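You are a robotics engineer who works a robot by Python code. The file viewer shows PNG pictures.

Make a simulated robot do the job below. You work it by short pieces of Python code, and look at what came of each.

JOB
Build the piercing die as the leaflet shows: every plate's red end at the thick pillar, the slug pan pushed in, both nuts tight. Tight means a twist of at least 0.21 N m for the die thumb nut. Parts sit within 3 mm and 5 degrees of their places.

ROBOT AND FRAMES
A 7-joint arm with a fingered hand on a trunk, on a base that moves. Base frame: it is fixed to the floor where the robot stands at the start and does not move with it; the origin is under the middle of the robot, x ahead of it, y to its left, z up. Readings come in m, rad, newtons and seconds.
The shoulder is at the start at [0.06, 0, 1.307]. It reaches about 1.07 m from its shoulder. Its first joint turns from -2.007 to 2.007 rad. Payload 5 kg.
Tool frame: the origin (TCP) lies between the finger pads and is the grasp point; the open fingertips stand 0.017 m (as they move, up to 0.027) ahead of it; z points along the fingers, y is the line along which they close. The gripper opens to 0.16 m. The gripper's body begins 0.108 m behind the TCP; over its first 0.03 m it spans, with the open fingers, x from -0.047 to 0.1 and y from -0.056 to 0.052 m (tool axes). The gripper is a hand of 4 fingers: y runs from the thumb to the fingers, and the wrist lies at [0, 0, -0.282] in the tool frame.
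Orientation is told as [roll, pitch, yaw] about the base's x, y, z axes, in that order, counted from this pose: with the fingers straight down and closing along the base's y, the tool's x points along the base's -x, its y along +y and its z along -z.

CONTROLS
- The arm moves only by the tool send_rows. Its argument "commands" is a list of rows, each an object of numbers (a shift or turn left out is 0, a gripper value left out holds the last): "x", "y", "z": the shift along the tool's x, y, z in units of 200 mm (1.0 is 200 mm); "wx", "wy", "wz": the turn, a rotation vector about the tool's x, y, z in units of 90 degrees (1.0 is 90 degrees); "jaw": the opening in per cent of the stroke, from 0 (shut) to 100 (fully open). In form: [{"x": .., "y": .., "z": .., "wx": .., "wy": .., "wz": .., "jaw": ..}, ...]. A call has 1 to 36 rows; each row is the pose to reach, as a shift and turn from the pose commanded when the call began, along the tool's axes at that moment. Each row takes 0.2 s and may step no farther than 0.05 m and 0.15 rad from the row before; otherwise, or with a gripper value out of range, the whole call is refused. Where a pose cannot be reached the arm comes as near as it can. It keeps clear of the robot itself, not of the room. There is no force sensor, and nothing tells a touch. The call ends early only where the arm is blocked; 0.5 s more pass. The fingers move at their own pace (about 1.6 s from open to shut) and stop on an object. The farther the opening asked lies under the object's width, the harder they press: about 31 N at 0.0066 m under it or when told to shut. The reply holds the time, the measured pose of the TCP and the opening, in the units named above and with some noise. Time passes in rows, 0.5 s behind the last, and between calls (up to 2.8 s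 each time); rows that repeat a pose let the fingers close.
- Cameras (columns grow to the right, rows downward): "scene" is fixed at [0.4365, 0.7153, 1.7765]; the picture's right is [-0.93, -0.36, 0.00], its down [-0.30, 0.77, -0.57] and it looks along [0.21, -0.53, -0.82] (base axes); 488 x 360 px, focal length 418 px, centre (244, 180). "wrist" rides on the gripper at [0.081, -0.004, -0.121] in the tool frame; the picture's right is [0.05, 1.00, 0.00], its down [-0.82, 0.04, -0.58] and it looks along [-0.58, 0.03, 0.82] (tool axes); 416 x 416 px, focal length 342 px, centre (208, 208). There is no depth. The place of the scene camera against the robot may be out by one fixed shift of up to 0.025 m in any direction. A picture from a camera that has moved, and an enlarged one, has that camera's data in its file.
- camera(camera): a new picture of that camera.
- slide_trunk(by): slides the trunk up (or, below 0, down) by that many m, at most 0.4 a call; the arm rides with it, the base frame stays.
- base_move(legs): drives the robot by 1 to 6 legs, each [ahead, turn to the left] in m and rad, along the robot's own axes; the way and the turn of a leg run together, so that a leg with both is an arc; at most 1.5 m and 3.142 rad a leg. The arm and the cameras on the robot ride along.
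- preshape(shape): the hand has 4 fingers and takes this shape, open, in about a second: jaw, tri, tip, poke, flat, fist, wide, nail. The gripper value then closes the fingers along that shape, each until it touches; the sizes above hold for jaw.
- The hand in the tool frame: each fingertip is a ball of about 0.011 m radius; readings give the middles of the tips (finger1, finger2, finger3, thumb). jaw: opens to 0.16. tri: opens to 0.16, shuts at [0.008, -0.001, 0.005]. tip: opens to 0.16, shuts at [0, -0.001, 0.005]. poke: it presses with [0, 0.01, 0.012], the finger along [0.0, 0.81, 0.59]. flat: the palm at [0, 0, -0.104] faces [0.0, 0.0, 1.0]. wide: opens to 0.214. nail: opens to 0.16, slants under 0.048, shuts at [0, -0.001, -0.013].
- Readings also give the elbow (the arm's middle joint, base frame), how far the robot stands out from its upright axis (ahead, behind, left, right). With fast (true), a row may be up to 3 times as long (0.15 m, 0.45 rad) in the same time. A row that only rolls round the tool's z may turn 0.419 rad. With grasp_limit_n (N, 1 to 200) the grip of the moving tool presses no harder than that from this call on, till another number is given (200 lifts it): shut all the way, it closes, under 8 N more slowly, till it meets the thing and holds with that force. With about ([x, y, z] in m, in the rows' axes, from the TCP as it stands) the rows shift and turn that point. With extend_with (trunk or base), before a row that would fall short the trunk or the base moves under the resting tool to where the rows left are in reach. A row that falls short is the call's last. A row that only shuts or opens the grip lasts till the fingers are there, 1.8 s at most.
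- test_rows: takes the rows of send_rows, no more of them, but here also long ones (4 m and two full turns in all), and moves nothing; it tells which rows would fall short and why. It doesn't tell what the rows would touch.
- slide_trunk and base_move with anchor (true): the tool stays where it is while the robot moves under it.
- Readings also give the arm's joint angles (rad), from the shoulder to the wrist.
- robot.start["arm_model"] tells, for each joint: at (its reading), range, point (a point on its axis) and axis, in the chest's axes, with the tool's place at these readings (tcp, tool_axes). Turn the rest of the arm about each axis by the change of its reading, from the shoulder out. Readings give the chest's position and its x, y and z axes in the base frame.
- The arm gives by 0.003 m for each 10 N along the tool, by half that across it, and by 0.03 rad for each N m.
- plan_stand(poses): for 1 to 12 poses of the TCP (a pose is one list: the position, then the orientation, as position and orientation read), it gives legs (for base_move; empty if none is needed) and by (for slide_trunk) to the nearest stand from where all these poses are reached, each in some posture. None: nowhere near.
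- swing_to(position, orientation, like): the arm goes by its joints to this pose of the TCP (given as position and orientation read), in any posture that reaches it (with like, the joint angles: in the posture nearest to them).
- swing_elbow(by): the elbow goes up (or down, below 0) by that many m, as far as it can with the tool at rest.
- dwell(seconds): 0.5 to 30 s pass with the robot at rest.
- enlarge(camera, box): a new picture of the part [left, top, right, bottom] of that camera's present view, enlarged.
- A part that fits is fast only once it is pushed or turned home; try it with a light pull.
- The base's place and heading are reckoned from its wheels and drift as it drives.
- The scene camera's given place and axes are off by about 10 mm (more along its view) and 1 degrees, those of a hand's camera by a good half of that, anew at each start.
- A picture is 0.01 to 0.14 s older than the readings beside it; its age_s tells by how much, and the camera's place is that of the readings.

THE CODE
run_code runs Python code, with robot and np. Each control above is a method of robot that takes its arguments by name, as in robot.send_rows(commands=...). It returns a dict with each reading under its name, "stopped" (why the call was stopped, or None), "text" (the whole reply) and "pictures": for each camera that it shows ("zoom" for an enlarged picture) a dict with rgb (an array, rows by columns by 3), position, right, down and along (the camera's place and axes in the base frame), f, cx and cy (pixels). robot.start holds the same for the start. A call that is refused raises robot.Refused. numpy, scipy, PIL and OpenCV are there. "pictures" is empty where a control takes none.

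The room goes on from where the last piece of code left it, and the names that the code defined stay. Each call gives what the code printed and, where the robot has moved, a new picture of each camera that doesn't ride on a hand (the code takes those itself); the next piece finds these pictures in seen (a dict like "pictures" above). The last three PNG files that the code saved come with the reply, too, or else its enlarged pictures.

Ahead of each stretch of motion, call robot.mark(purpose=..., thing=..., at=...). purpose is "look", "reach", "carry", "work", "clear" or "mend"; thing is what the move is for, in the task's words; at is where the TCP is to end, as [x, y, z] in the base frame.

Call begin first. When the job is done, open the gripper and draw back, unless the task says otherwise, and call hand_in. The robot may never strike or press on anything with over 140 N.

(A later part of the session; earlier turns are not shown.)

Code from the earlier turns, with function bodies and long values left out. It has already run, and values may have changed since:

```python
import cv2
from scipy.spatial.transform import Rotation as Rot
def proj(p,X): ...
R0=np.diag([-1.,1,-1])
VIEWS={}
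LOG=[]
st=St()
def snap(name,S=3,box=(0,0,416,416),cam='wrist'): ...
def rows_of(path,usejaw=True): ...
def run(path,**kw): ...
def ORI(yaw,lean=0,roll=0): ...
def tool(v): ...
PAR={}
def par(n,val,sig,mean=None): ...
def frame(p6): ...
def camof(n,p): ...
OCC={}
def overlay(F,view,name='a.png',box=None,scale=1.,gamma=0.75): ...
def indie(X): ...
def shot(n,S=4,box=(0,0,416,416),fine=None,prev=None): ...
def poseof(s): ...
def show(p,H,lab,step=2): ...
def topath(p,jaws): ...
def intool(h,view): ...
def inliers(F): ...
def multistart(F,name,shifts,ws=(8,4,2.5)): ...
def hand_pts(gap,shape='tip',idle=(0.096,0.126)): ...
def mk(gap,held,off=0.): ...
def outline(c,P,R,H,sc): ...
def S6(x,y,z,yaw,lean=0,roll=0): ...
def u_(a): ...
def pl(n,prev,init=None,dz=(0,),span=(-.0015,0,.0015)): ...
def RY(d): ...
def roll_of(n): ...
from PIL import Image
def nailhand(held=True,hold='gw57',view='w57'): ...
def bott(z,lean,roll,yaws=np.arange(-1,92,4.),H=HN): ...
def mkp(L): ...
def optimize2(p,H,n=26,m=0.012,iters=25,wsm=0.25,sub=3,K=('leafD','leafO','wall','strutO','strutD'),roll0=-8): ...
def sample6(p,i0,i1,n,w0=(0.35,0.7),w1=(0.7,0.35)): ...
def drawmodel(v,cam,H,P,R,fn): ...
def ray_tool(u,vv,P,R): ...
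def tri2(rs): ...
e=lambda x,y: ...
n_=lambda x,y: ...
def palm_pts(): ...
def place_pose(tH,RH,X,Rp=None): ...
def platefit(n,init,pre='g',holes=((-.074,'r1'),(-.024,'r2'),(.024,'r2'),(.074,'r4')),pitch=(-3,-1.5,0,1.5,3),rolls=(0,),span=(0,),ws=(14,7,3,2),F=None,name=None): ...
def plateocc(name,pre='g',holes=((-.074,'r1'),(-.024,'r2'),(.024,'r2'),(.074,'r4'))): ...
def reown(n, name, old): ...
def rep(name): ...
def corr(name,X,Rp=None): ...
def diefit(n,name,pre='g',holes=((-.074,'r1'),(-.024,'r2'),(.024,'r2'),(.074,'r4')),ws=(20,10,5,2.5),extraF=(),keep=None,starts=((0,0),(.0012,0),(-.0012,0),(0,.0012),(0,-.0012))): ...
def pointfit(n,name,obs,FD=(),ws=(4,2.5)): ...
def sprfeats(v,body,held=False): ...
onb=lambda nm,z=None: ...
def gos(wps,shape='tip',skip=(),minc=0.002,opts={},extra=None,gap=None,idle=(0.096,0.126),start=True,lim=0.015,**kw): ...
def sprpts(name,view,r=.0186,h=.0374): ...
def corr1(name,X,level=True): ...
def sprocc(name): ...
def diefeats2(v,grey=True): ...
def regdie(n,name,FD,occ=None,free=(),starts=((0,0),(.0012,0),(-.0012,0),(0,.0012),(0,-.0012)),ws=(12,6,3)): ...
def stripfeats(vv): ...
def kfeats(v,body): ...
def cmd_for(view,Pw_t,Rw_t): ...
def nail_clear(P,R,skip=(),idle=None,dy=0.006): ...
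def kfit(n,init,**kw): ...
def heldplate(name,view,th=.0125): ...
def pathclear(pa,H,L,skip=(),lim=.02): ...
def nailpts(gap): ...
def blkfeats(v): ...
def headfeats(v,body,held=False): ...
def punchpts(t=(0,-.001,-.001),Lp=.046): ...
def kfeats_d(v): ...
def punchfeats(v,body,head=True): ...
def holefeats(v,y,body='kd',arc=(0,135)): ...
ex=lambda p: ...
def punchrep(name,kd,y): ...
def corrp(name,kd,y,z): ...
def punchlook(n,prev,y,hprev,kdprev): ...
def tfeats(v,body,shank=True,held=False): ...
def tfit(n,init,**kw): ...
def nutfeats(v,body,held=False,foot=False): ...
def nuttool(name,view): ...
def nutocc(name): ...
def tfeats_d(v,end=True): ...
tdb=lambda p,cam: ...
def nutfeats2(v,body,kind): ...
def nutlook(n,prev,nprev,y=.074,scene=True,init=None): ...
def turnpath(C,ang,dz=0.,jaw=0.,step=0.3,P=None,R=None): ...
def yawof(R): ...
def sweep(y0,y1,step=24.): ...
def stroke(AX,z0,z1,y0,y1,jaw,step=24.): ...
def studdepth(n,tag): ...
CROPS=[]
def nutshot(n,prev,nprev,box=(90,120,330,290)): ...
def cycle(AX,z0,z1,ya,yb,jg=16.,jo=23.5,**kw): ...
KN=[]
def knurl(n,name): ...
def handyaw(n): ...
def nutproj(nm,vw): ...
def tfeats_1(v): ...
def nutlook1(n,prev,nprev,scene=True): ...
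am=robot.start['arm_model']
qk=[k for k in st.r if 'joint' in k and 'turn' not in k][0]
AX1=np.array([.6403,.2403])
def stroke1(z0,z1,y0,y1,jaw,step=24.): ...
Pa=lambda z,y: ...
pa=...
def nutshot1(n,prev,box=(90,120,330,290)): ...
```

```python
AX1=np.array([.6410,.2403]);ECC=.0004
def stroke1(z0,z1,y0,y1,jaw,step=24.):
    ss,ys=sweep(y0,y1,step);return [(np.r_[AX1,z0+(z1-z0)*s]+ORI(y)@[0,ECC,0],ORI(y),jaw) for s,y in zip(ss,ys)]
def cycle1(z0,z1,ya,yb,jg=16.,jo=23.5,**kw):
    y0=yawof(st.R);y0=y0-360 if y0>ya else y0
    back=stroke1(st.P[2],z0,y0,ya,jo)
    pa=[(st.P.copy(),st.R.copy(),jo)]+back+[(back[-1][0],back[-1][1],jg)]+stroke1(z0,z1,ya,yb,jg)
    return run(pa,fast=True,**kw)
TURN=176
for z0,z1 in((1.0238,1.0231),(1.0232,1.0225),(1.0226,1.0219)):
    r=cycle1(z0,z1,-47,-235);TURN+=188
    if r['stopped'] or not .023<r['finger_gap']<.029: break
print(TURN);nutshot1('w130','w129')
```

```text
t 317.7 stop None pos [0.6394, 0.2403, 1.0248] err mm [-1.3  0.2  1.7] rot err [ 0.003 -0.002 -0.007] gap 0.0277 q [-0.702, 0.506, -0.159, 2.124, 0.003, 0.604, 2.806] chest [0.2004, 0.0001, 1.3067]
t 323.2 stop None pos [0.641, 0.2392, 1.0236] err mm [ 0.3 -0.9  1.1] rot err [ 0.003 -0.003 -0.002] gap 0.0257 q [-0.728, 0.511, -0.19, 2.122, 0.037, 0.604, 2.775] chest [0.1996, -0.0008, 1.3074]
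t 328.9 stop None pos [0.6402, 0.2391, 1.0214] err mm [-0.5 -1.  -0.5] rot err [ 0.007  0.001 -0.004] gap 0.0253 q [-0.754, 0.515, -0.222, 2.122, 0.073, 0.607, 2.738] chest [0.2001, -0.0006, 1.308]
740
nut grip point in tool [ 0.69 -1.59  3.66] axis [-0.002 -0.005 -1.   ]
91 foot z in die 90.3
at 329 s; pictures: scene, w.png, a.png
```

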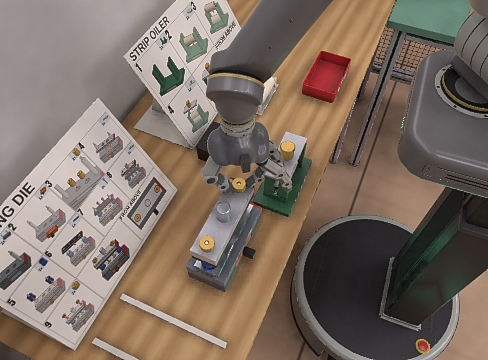

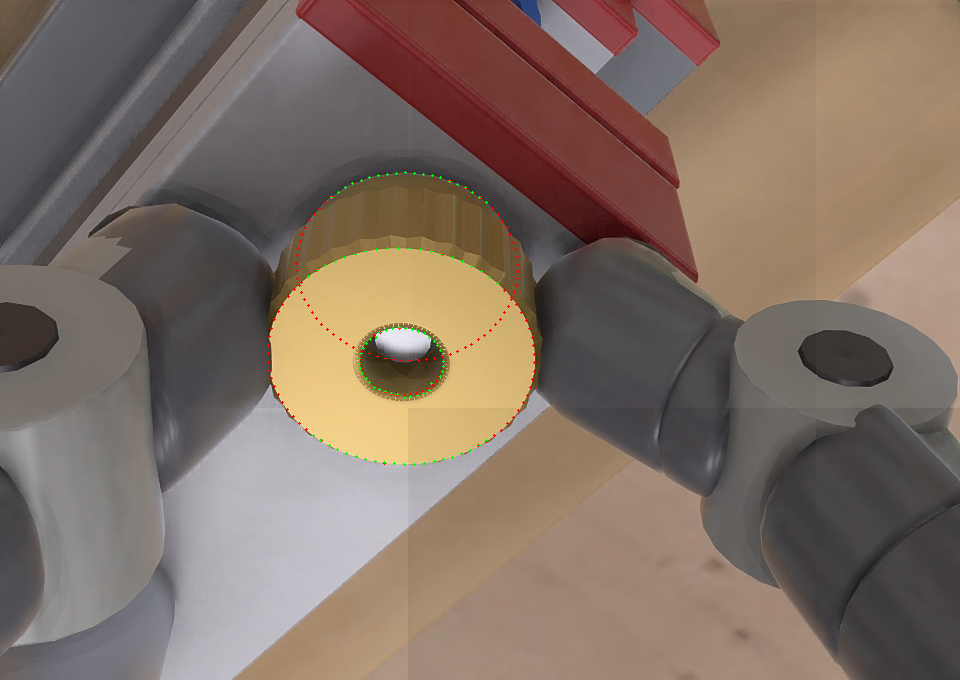

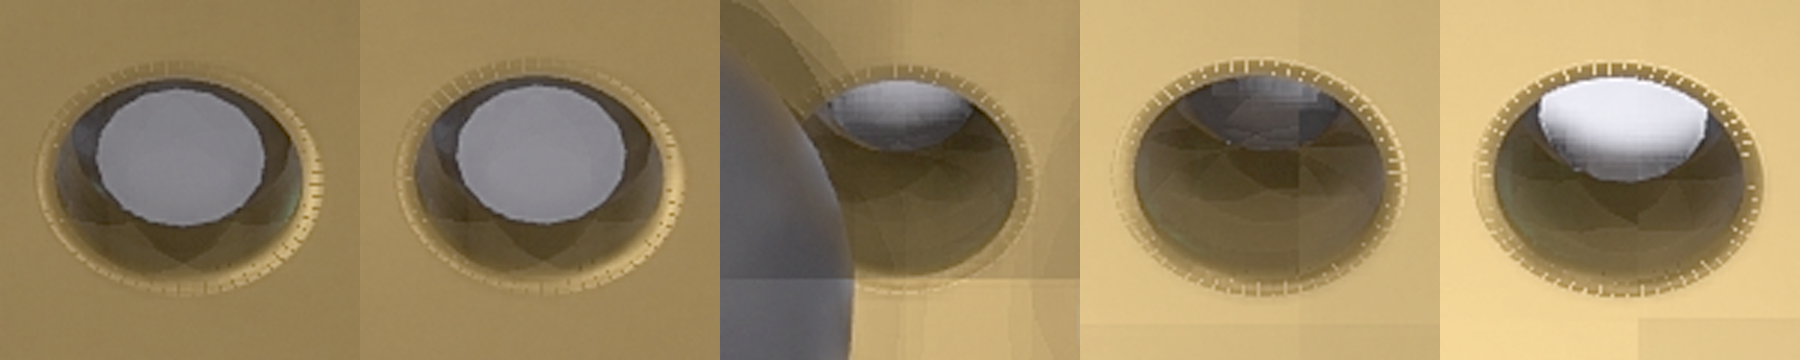

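```python
def zerr(r=None):
    r=r or st.r;Rm=Rot.from_euler('xyz',r['orientation']).as_matrix()@R0;return Rot.from_matrix(Rm@st.R.T).as_rotvec()[2]
for z0,z1 in((1.0222,1.0215),(1.0217,1.0210),(1.0212,1.0206)):
    r=cycle1(z0,z1,-47,-235);TURN+=188;print(round(zerr(),4))
    if r['stopped'] or not .023<r['finger_gap']<.029 or zerr()>.005: break
print(TURN);nutshot1('w131','w130')
```

```text
t 334.4 stop None pos [0.6407, 0.2387, 1.021] err mm [ 0.  -1.4 -0.5] rot err [ 0.003 -0.    -0.005] gap 0.0269 q [-0.775, 0.52, -0.243, 2.121, 0.089, 0.607, 2.73] chest [0.1997, 0.0006, 1.3075]
-0.0047
t 340.1 stop None pos [0.6404, 0.2393, 1.0209] err mm [-0.3 -0.8 -0.1] rot err [-0.003  0.    -0.005] gap 0.0271 q [-0.775, 0.52, -0.241, 2.117, 0.077, 0.614, 2.738] chest [0.1996, 0.0008, 1.307]
-0.0047
t 345.6 stop None pos [0.6397, 0.2398, 1.0217] err mm [-1.  -0.3  1.1] rot err [ 0.     0.003 -0.005] gap 0.027 q [-0.764, 0.518, -0.232, 2.121, 0.077, 0.611, 2.738] chest [0.201, 0.0007, 1.3089]
-0.0047
1304
nut grip point in tool [ 0.27 -1.84  5.15] axis [ 0.008 -0.006 -1.   ]
88 foot z in die 88.16
at 346 s; pictures: scene, w.png, a.png
```

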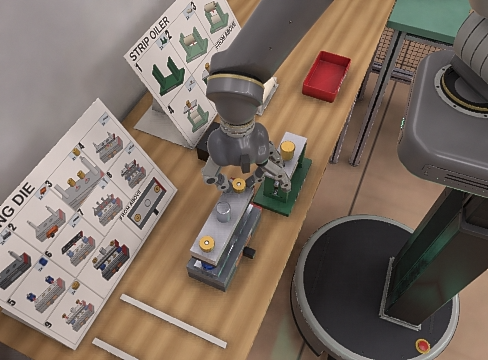

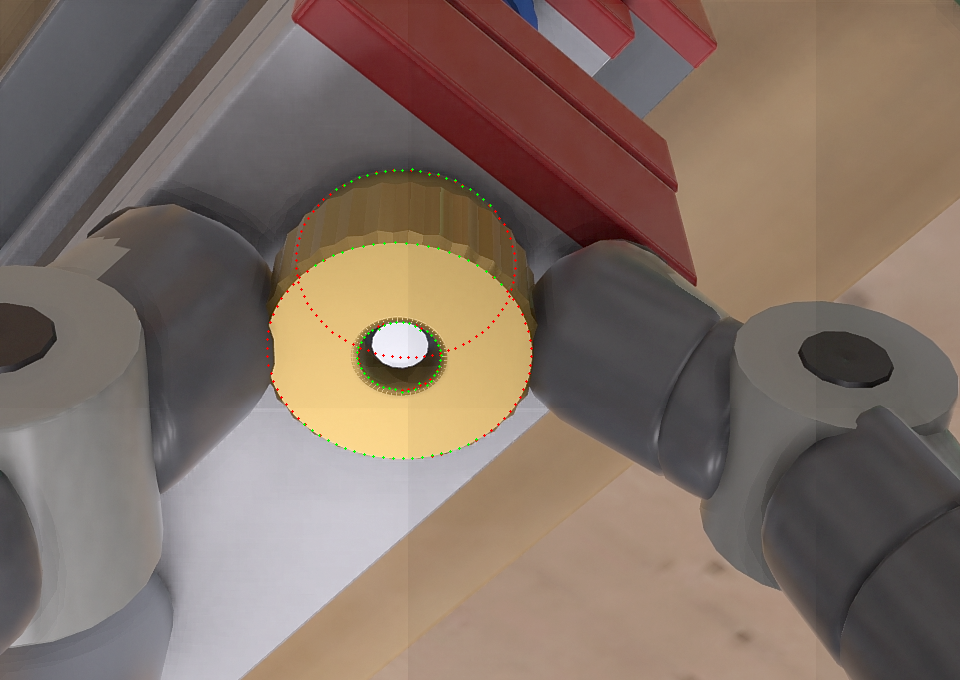

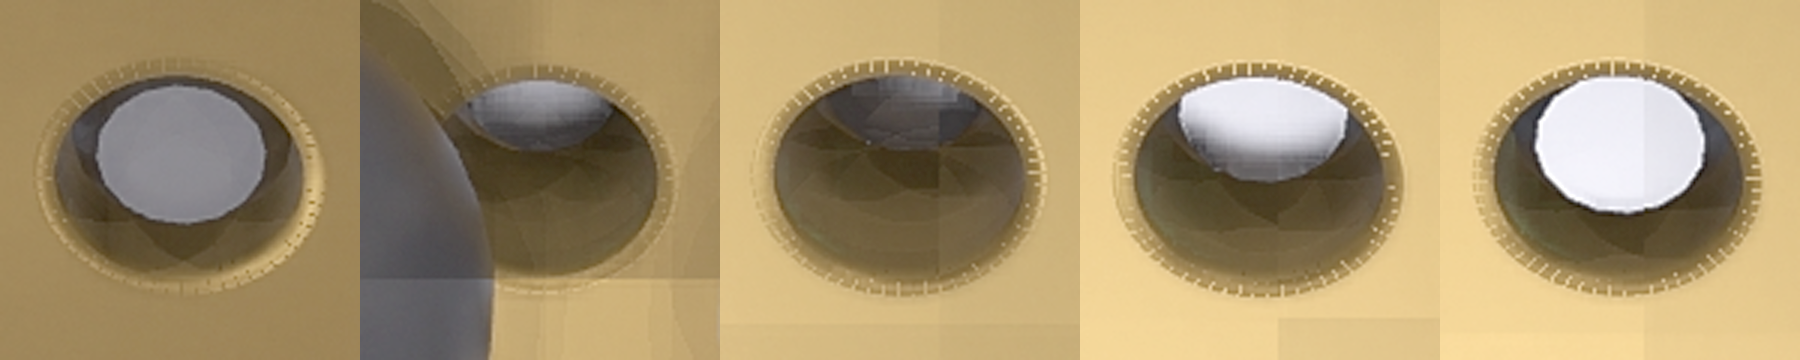

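```python
r=cycle1(1.0208,1.0203,-47,-235);TURN+=188;print(round(zerr(),4),TURN)
nutshot1('w132','w131')
```

```text
t 351.1 stop None pos [0.6398, 0.2405, 1.0205] err mm [-0.9  0.4  0.2] rot err [ 0.003 -0.003 -0.001] gap 0.0254 q [-0.763, 0.52, -0.229, 2.121, 0.079, 0.604, 2.74] chest [0.1982, -0.0018, 1.308]
-0.0007 1492
nut grip point in tool [ 0.52 -1.31  5.74] axis [ 0.01  -0.004 -1.   ]
89 foot z in die 87.42
at 351 s; pictures: scene, w.png, a.png
```

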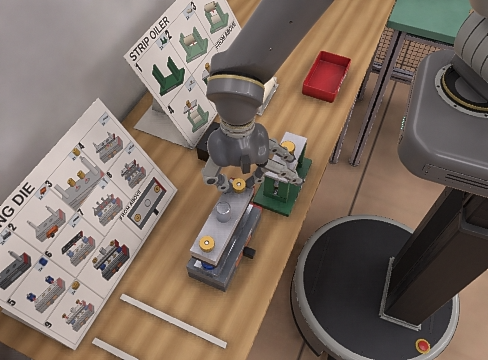

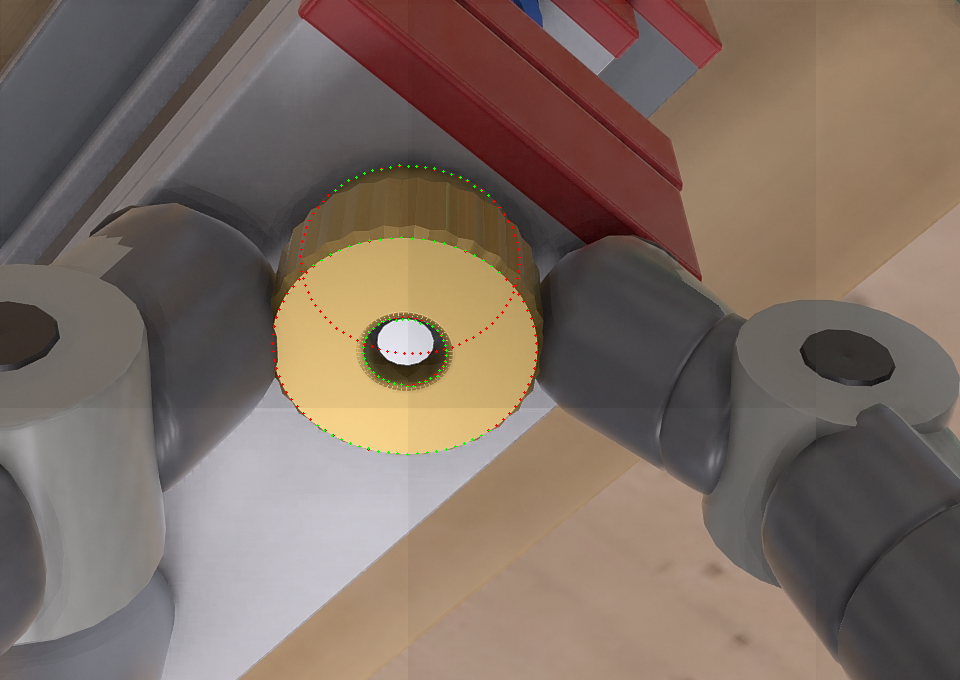

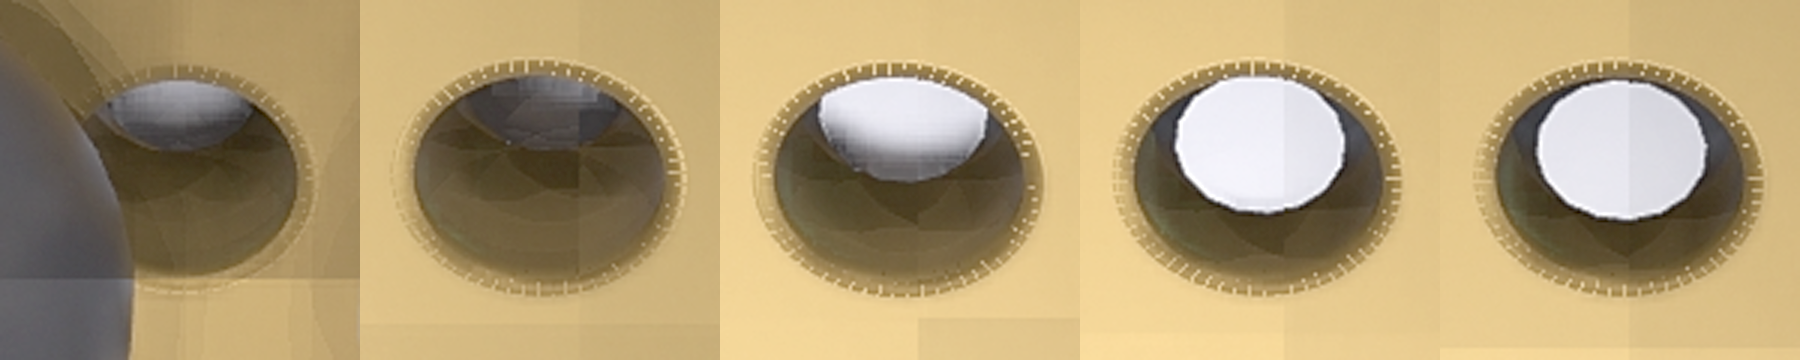

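```python
back=stroke1(st.P[2],1.0202,-235,-100,23.5)
run([(st.P.copy(),st.R.copy(),23.5)]+back,fast=True);print(round(zerr(),4))
nutshot1('w133','w132');KN.clear();knurl('w133','nw133');print(np.round(st.r['fingertips'],4))
```

```text
t 353.9 stop None pos [0.6412, 0.2387, 1.0205] err mm [-0.2 -1.5  0.3] rot err [ 0.    -0.005  0.003] gap 0.0379 q [-0.26, 0.536, 0.346, 2.124, -0.51, 0.618, 0.878] chest [0.1982, -0.0017, 1.3078]
0.0033
nut grip point in tool [ 1.17 -1.56  4.86] axis [ 0.013  0.005 -1.   ]
82 foot z in die 87.44
teeth 18 amp 0.142 phase deg 3.51
[[ 0.0296  0.1239 -0.0139]
 [ 0.0001  0.0306  0.0059]
 [-0.0299  0.1241 -0.0143]
 [ 0.0003 -0.0309  0.0041]]
at 354 s; pictures: scene, w.png, a.png, k.png
```

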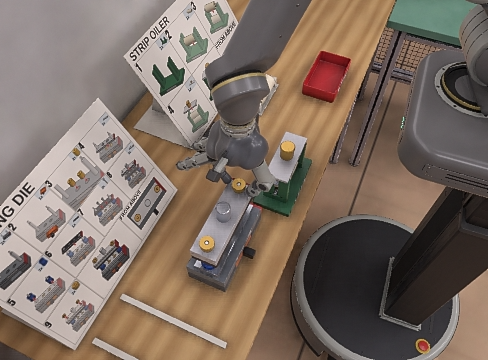

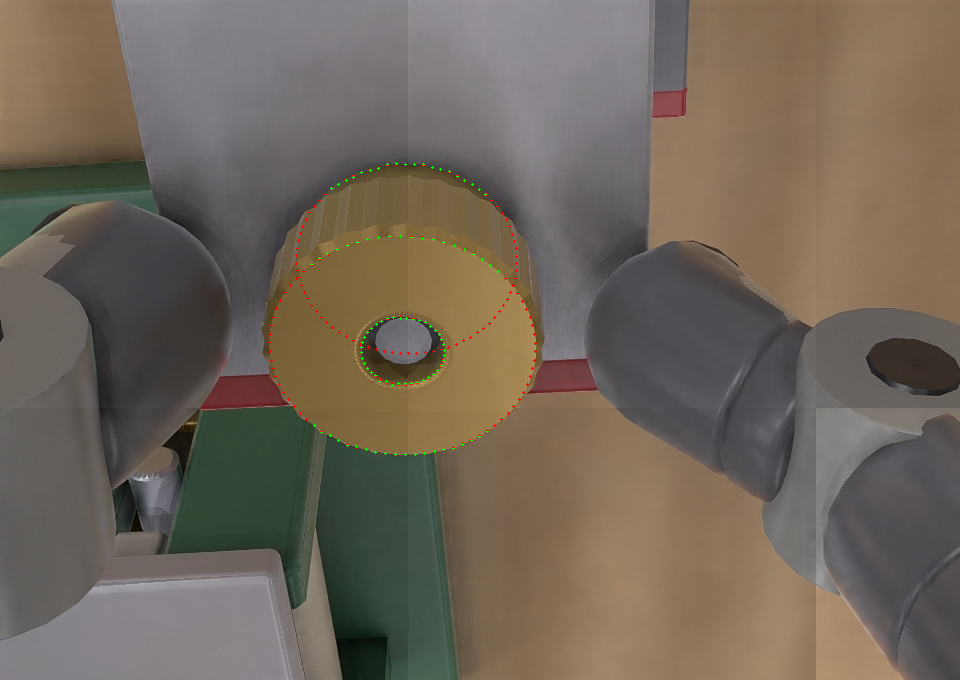

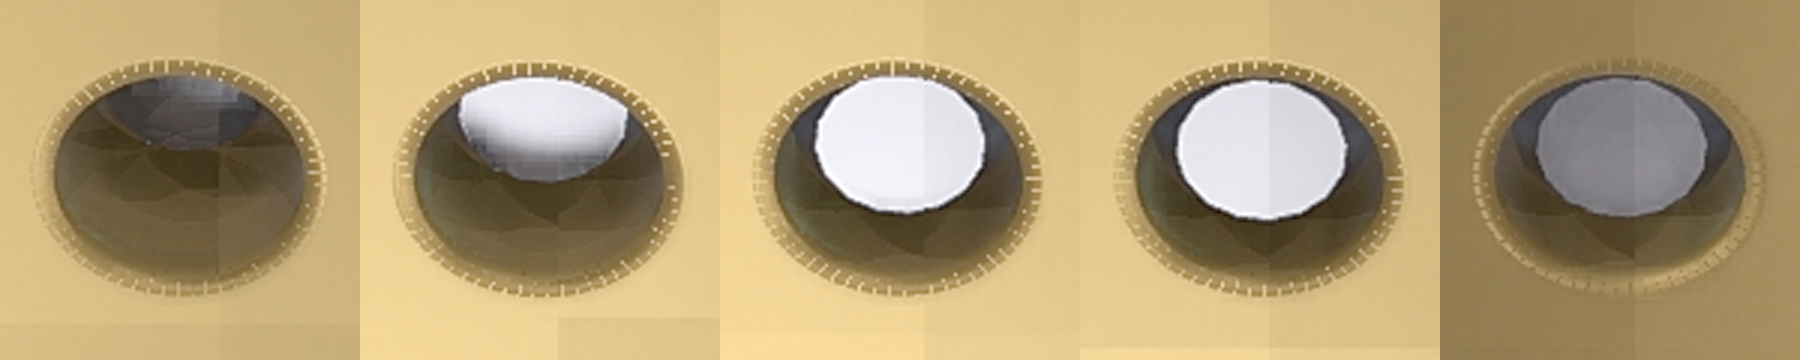

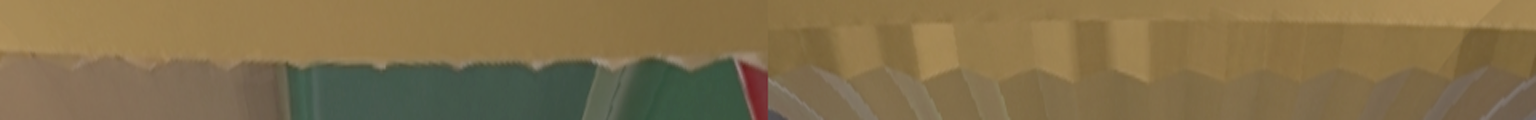

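```python
AX1=np.array([.6410,.2409])
P0=np.r_[AX1,1.0202]+ORI(-100)@[0,ECC,0]
pa=[(P0,ORI(-100),22.),(P0,ORI(-100),0.)]+stroke1(1.0202,1.0202,-100,-160,0.,step=12)
run(pa,fast=True,grasp_limit_n=200);print(round(zerr(),4));print(np.round(st.r['fingertips'],4))
nutshot1('w134','w133');knurl('w134','nw134')
```

```text
t 356.6 stop None pos [0.641, 0.2399, 1.0234] err mm [-0.1 -0.6  3.2] rot err [-0.002 -0.002 -0.007] gap 0.0202 q [-0.469, 0.511, 0.108, 2.119, -0.265, 0.599, 1.738] chest [0.2004, -0.0008, 1.3076]
-0.0075
[[ 0.03    0.1018  0.0011]
 [ 0.0005  0.0182  0.0051]
 [-0.0303  0.0985  0.003 ]
 [-0.0002 -0.0204  0.0034]]
nut grip point in tool [ 0.01 -1.04  6.98] axis [ 0.016  0.001 -1.   ]
84 foot z in die 87.07
teeth 18 amp 0.122 phase deg 5.5
at 357 s; pictures: scene, w.png, a.png, k.png
```

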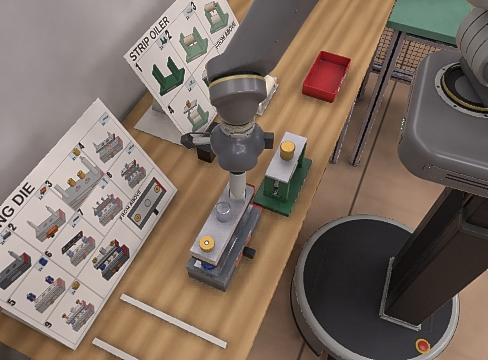

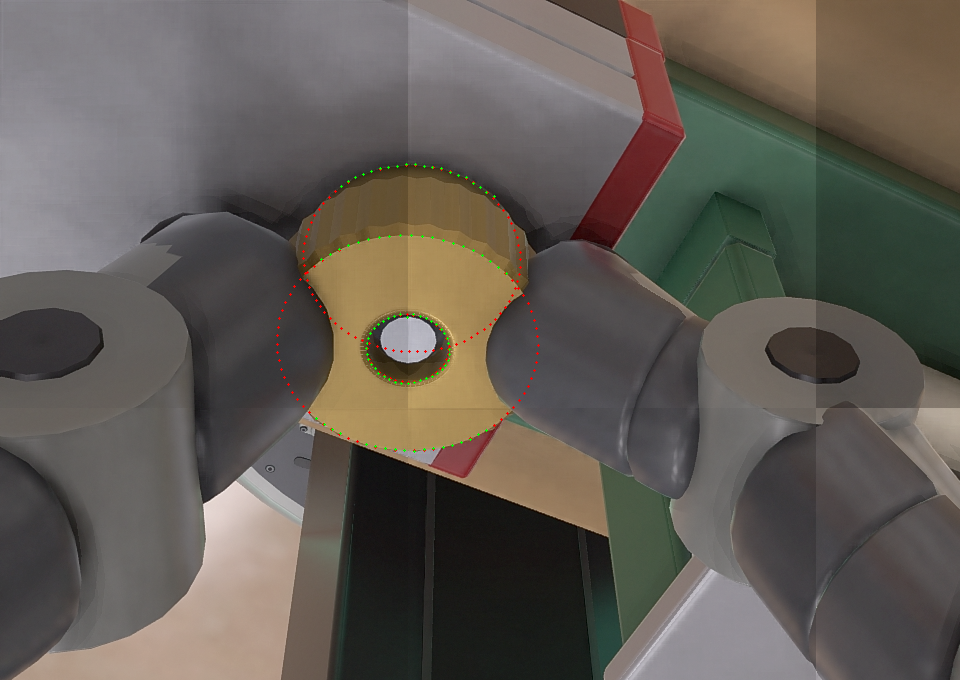

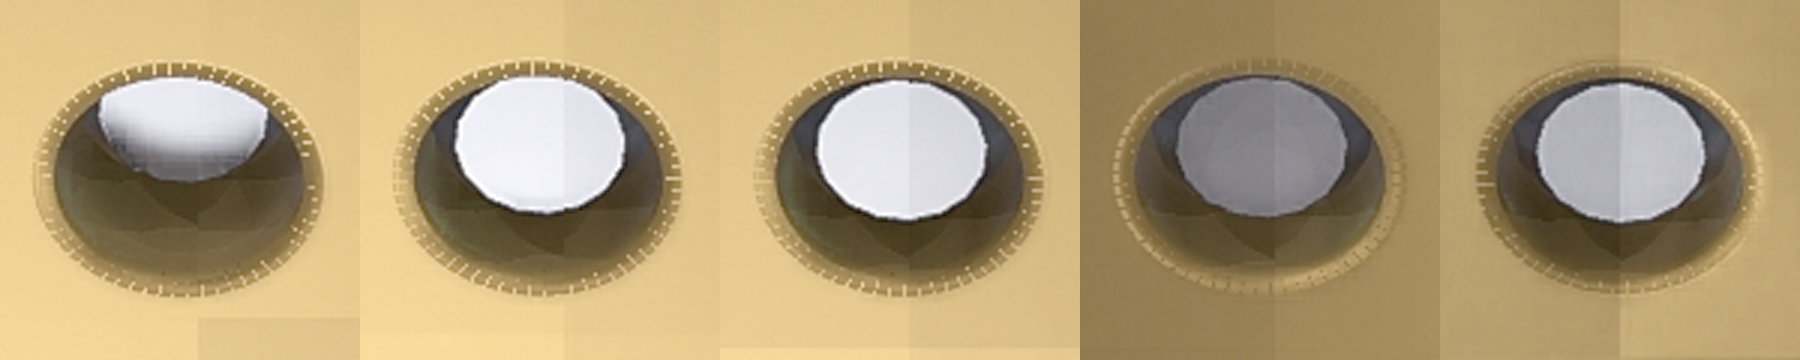

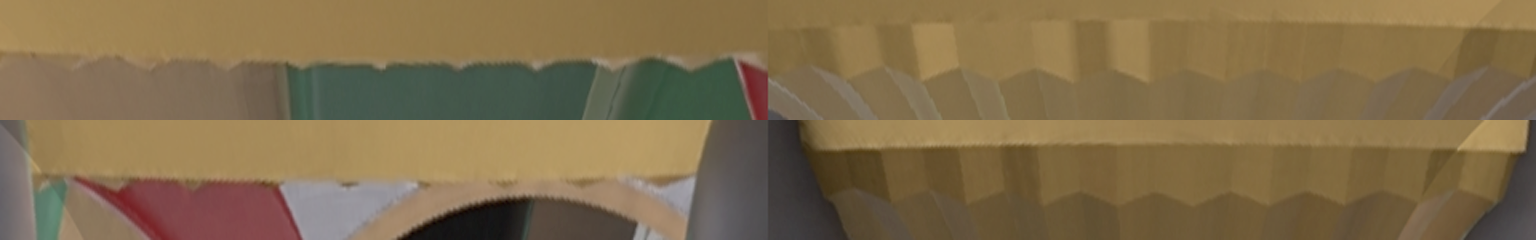

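```python
run(stroke1(1.0198,1.0190,-160,-200,0.,step=10),fast=True);print(round(zerr(),4));print(np.round(st.r['fingertips'],4))
nutshot1('w135','w134');knurl('w135','nw135')
```

```text
t 357.8 stop stopped in row 4: the arm was blocked; the commanded pose is now the measured one pos [0.6433, 0.2378, 1.0332] err mm [ 2.4 -2.7 14.2] rot err [ 0.001 -0.007  0.44 ] gap 0.0113 q [-0.522, 0.483, 0.044, 2.119, -0.202, 0.62, 1.918] chest [0.1992, -0.0016, 1.3076]
t: 357.8
position: [0.6433, 0.2378, 1.0332]
orientation: [-0.002, 0.007, -3.051]
finger_gap: 0.0113
shape: tip
fingertips: [[0.0298, 0.0931, 0.0056], [-0.0004, 0.0072, 0.0015], [-0.0298, 0.0948, 0.0046], [-0.0004, -0.0057, -0.0025]]
joint angles: [-0.522, 0.483, 0.044, 2.119, -0.202, 0.62, 1.918]
elbow: [0.4458, 0.1086, 1.6331]
joints allow a turn about the tool's z of: [2.793, -5.585]
trunk travel left (down, up): [-0.917, 0.073]
robot x, y, heading: [0.2017, 0.0019, -0.002]
stands out: [0.549, 0.302, 0.345, 0.345]
chest position: [0.1992, -0.0016, 1.3076]
chest axes: [[1.0, -0.001, 0.0006], [0.001, 1.0, 0.0009], [-0.0006, -0.0009, 1.0]]
stopped in row 4: the arm was blocked; the commanded pose is now the measured one
0.4397
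[[ 0.0298  0.0931  0.0056]
 [-0.0004  0.0072  0.0015]
 [-0.0298  0.0948  0.0046]
 [-0.0004 -0.0057 -0.0025]]
nut grip point in tool [-4.57 -5.14  7.91] axis [ 0.034 -0.016 -0.999]
24 foot z in die 95.94
teeth 22 amp 0.099 phase deg 0.03
at 358 s; pictures: scene, w.png, a.png, k.png
```

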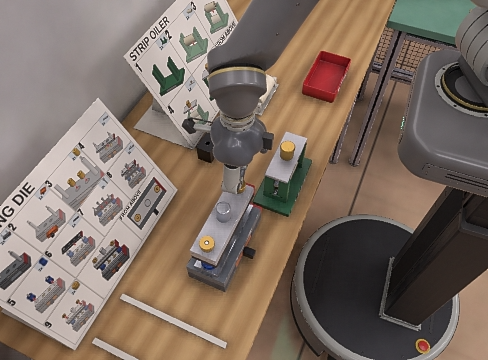

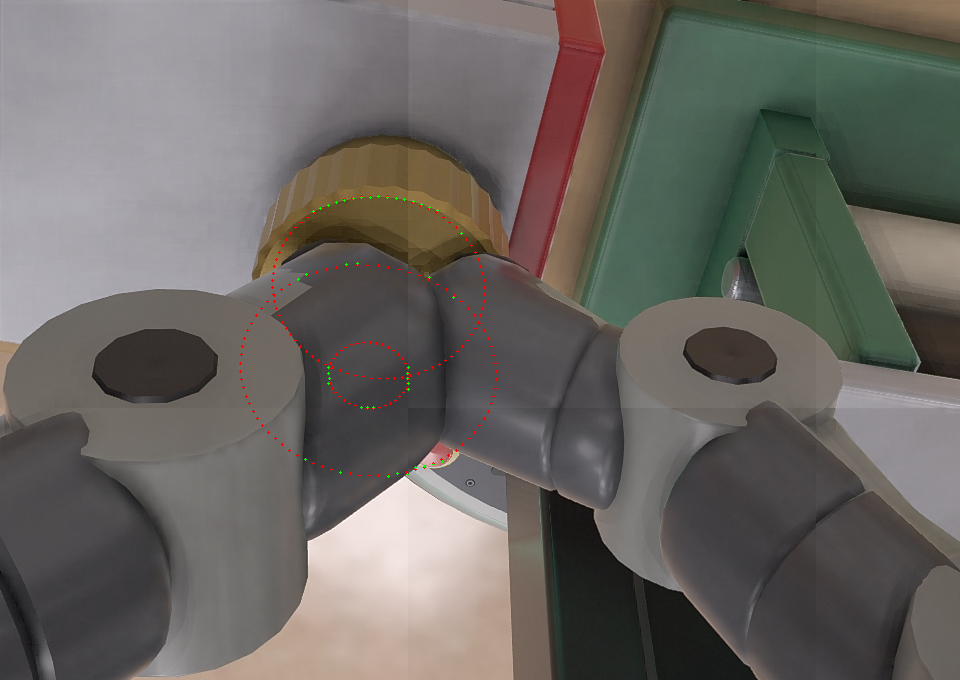

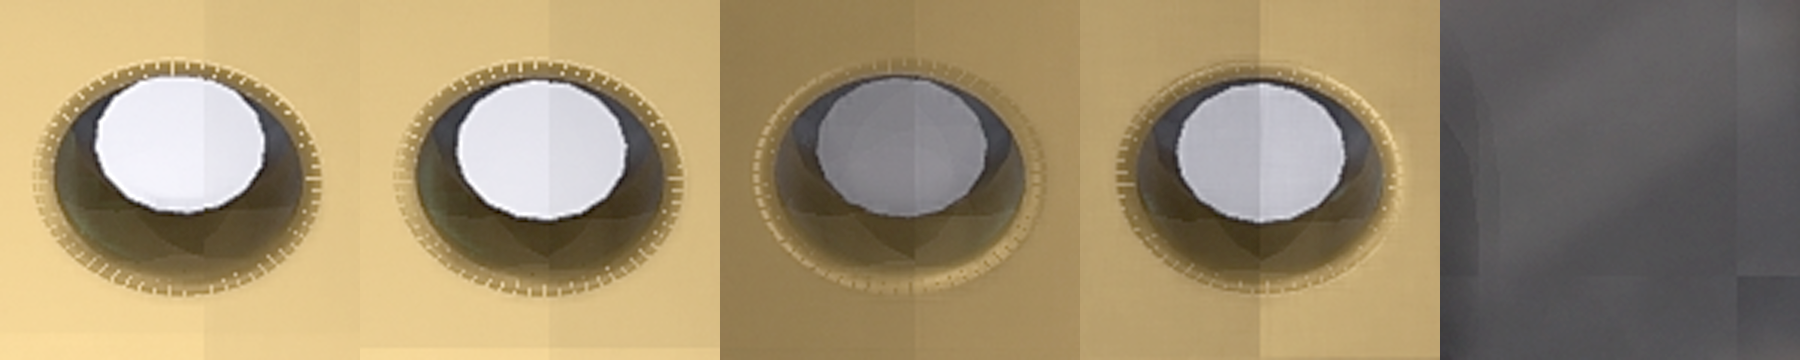

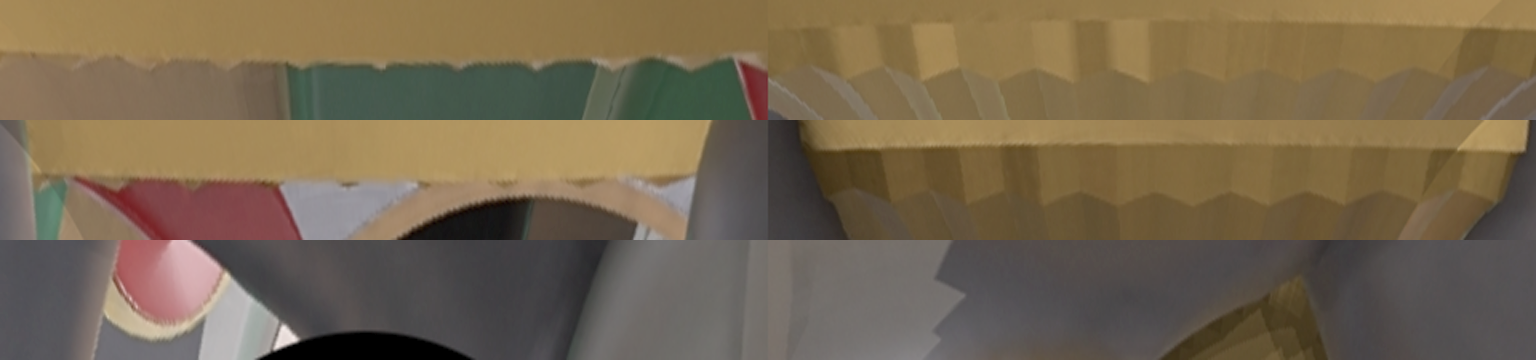

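```python
CROPS.pop();KN.pop()
st.P=np.array(st.r['position'],float);st.R=Rot.from_euler('xyz',st.r['orientation']).as_matrix()@R0
robot.mark(purpose='mend',thing='second die thumb nut',at=[.641,.2409,1.0182])
Pa=lambda z,y:np.r_[AX1,z]+ORI(y)@[0,ECC,0]
pa=[(st.P+[0,0,.005],st.R.copy(),23.5),(Pa(1.036,-165),ORI(-165),23.5),(Pa(1.031,-148),ORI(-148),23.5),(Pa(1.024,-130),ORI(-130),23.5),(Pa(1.0195,-118),ORI(-118),23.5),(Pa(1.0182,-115),ORI(-115),23.5)]
print(clear2(pa,'tip',('nutA','table','stud1','pil1'),.02,None,None,False))
run(pa,fast=True,grasp_limit_n=22);print(round(zerr(),4));print(np.round(st.r['fingertips'],4),PAR['nK'])
nutshot1('w136','w134');knurl('w136','nw136')
```

```text
{'top': (-0.0037, 'th', 5), 'shank': (0.0112, 'th', 0.75)}
t 359.5 stop None pos [0.6412, 0.2397, 1.0189] err mm [-0.2 -1.   0.7] rot err [-0.003 -0.014  0.008] gap 0.0391 q [-0.347, 0.529, 0.258, 2.122, -0.44, 0.597, 1.096] chest [0.1992, -0.0012, 1.308]
0.0081
[[ 0.0303  0.1194 -0.0092]
 [ 0.      0.0279  0.0053]
 [-0.0294  0.1232 -0.0134]
 [ 0.     -0.032   0.0044]] [0.0062]
nut grip point in tool [-0.72 -0.6   3.46] axis [ 0.014  0.005 -1.   ]
76 foot z in die 86.93
teeth 34 amp 0.027 phase deg 5.54
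at 360 s; pictures: scene, w.png, a.png, k.png
```

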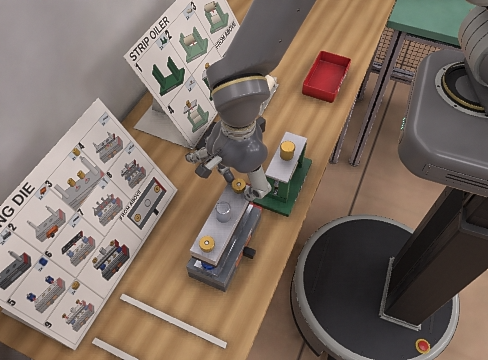

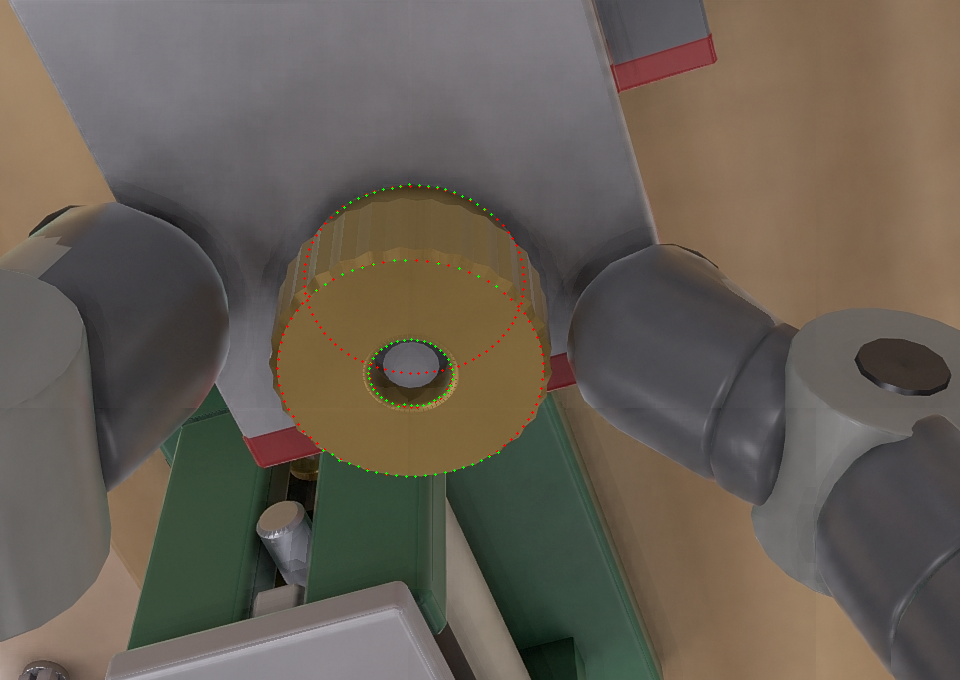

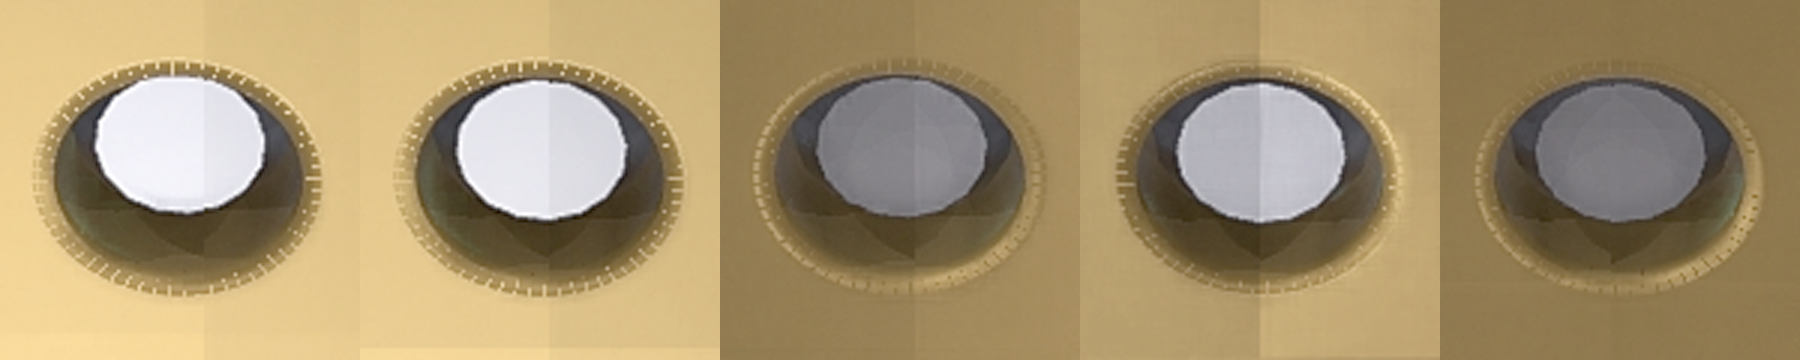

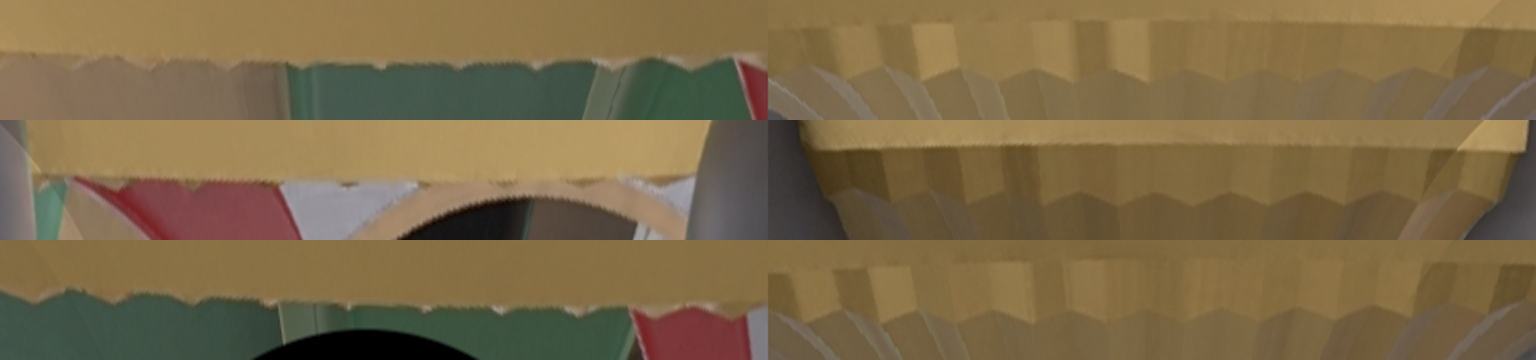

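```python
def rimdepth(n):
    o,R=frame(PAR['n'+n]);c=camof(n,PAR);g=c['rgb'].astype(np.float32);P,Rt=tool(c)
    def samp(X,ch): 
        uv=proj(c,X.reshape(-1,3)).reshape(X.shape[:-1]+(2,)).astype(np.float32)-.5;return cv2.remap(ch,uv[...,0],uv[...,1],cv2.INTER_LINEAR)
    ex=Rt[:,0]-R[:,2]*(Rt[:,0]@R[:,2]);ex/=np.linalg.norm(ex);ey=np.cross(R[:,2],ex)
    a=np.radians(np.linspace(120,240,61));u=np.cos(a)[:,None]*ex+np.sin(a)[:,None]*ey
    B=g[...,2].copy();ds=np.arange(0,.004,.00002)
    sc=[(samp((o+R[:,2]*(.018-d)+u*(.00295-.0001))[None],B)-samp((o+R[:,2]*(.018-d)+u*(.00295+.0001))[None],B)).mean() for d in ds]
    return ds[int(np.argmax(np.convolve(sc,np.ones(7)/7,'same')))]*1000
for n in ('w113','w114','w115','w116','w117','w118','w119','w120','w121','w122','w130','w131','w132','w133','w134','w136'): print(n,round(rimdepth(n),2),round(yawof(VIEWS[n]['Rc'])))
```

```text
w113 3.92 -138
w114 3.1 -138
w115 2.1 -138
w116 1.5 -60
w117 1.42 -100
w118 1.36 -136
w119 1.38 -92
w120 1.38 -100
w121 1.34 -121
w122 1.4 -121
w130 3.92 125
w131 2.14 125
w132 1.74 125
w133 1.86 -100
w134 1.6 -160
w136 1.58 -115
at 360 s; pictures: none, as the robot has not moved
```

```python
st.R=Rot.from_rotvec([-.002,-.009,.005]).as_matrix()@st.R   # offset left by the blocked stop
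robot.mark(purpose='work',thing='second die thumb nut',at=[.641,.2405,1.018])
AX1=np.array([.6412,.2405])
P0=Pa(1.0180,-115)
pa=[(P0,ORI(-115),22.),(P0,ORI(-115),0.)]+stroke1(1.0180,1.0178,-115,-185,0.,step=12)
run(pa,fast=True,grasp_limit_n=22);print(round(zerr(),4));print(np.round(st.r['fingertips'],4))
nutshot1('w137','w136');knurl('w137','nw137');print(rimdepth('w137'))
```

```text
t 361.9 stop None pos [0.6518, 0.2415, 1.0203] err mm [10.6  1.4  2.5] rot err [ 0.01  -0.006  0.017] gap 0.004 q [-0.569, 0.522, -0.016, 2.101, -0.126, 0.588, 2.026] chest [0.2003, -0.0016, 1.3078]
0.0167
[[ 0.0294  0.125  -0.0148]
 [ 0.0005  0.008   0.0057]
 [-0.0302  0.1238 -0.0142]
 [-0.0004 -0.0167  0.0031]]
nut grip point in tool [ 1.36 -5.1   0.43] axis [ 0.009 -0.021 -1.   ]
19 foot z in die 92.1
teeth 18 amp 0.176 phase deg 5.14
3.04
at 363 s; pictures: scene, w.png, a.png, k.png
```

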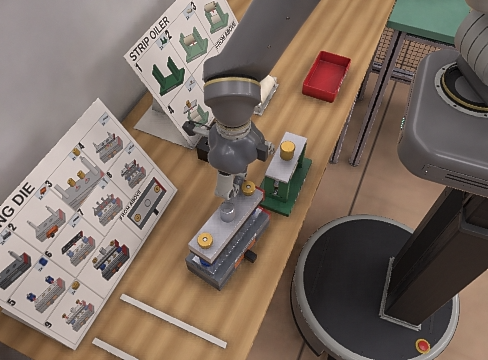

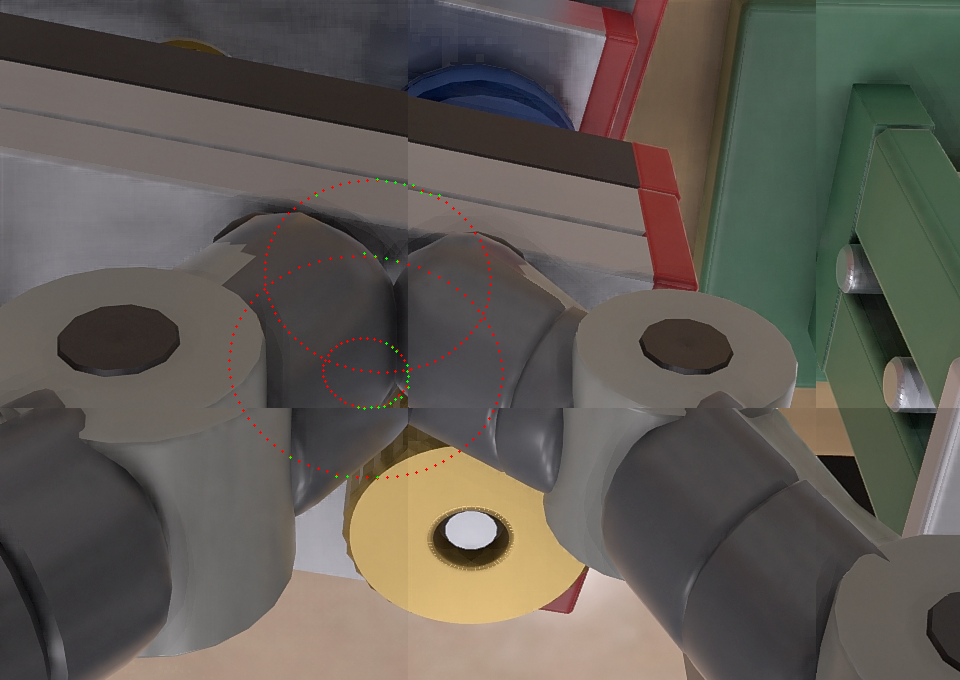

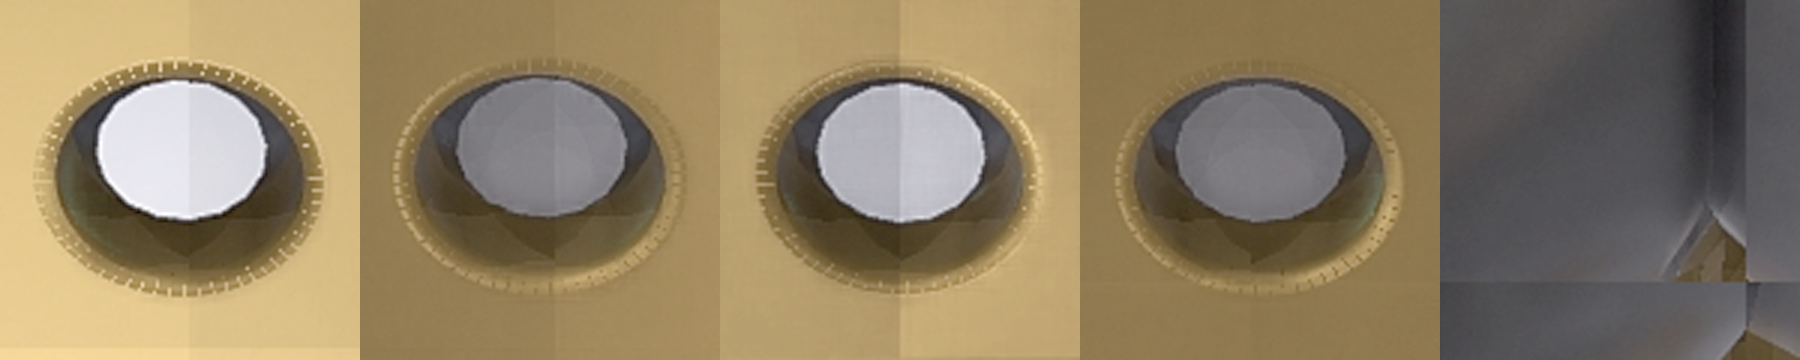

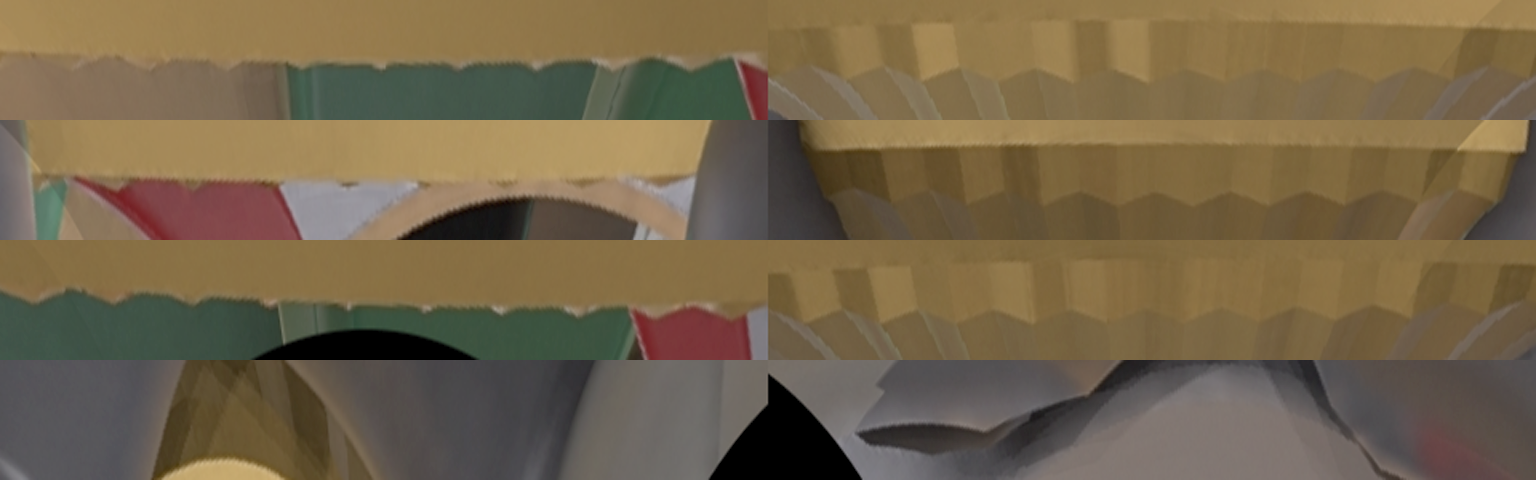

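```python
CROPS.pop();KN.pop()
s=snap('s137',S=5,box=(160,120,330,310),cam='scene');s['shot']='s137';par('own_s137',PAR['own_s103'].copy(),1e-5);OCC['s137']={}
Image.fromarray(s['rgb']).resize((1190,1330),Image.LANCZOS).save('s.png')
v=shot('w137f',S=3,prev='w136');Image.fromarray(v['rgb']).save('w.png');print(st.r['text'])
```

```text
t: 361.9
position: [0.6518, 0.2415, 1.0203]
orientation: [-0.01, 0.005, 3.071]
finger_gap: 0.004
shape: tip
fingertips: [[0.0294, 0.125, -0.0148], [0.0005, 0.008, 0.0057], [-0.0302, 0.1238, -0.0142], [-0.0004, -0.0167, 0.0031]]
joint angles: [-0.569, 0.522, -0.016, 2.101, -0.126, 0.588, 2.026]
elbow: [0.452, 0.1217, 1.6246]
joints allow a turn about the tool's z of: [2.618, -5.76]
trunk travel left (down, up): [-0.917, 0.073]
robot x, y, heading: [0.2016, 0.0019, -0.002]
stands out: [0.557, 0.302, 0.345, 0.345]
chest position: [0.2003, -0.0016, 1.3078]
chest axes: [[1.0, -0.0014, -0.0008], [0.0014, 1.0, 0.0005], [0.0008, -0.0005, 1.0]]
at 363 s; pictures: s.png, w.png
```

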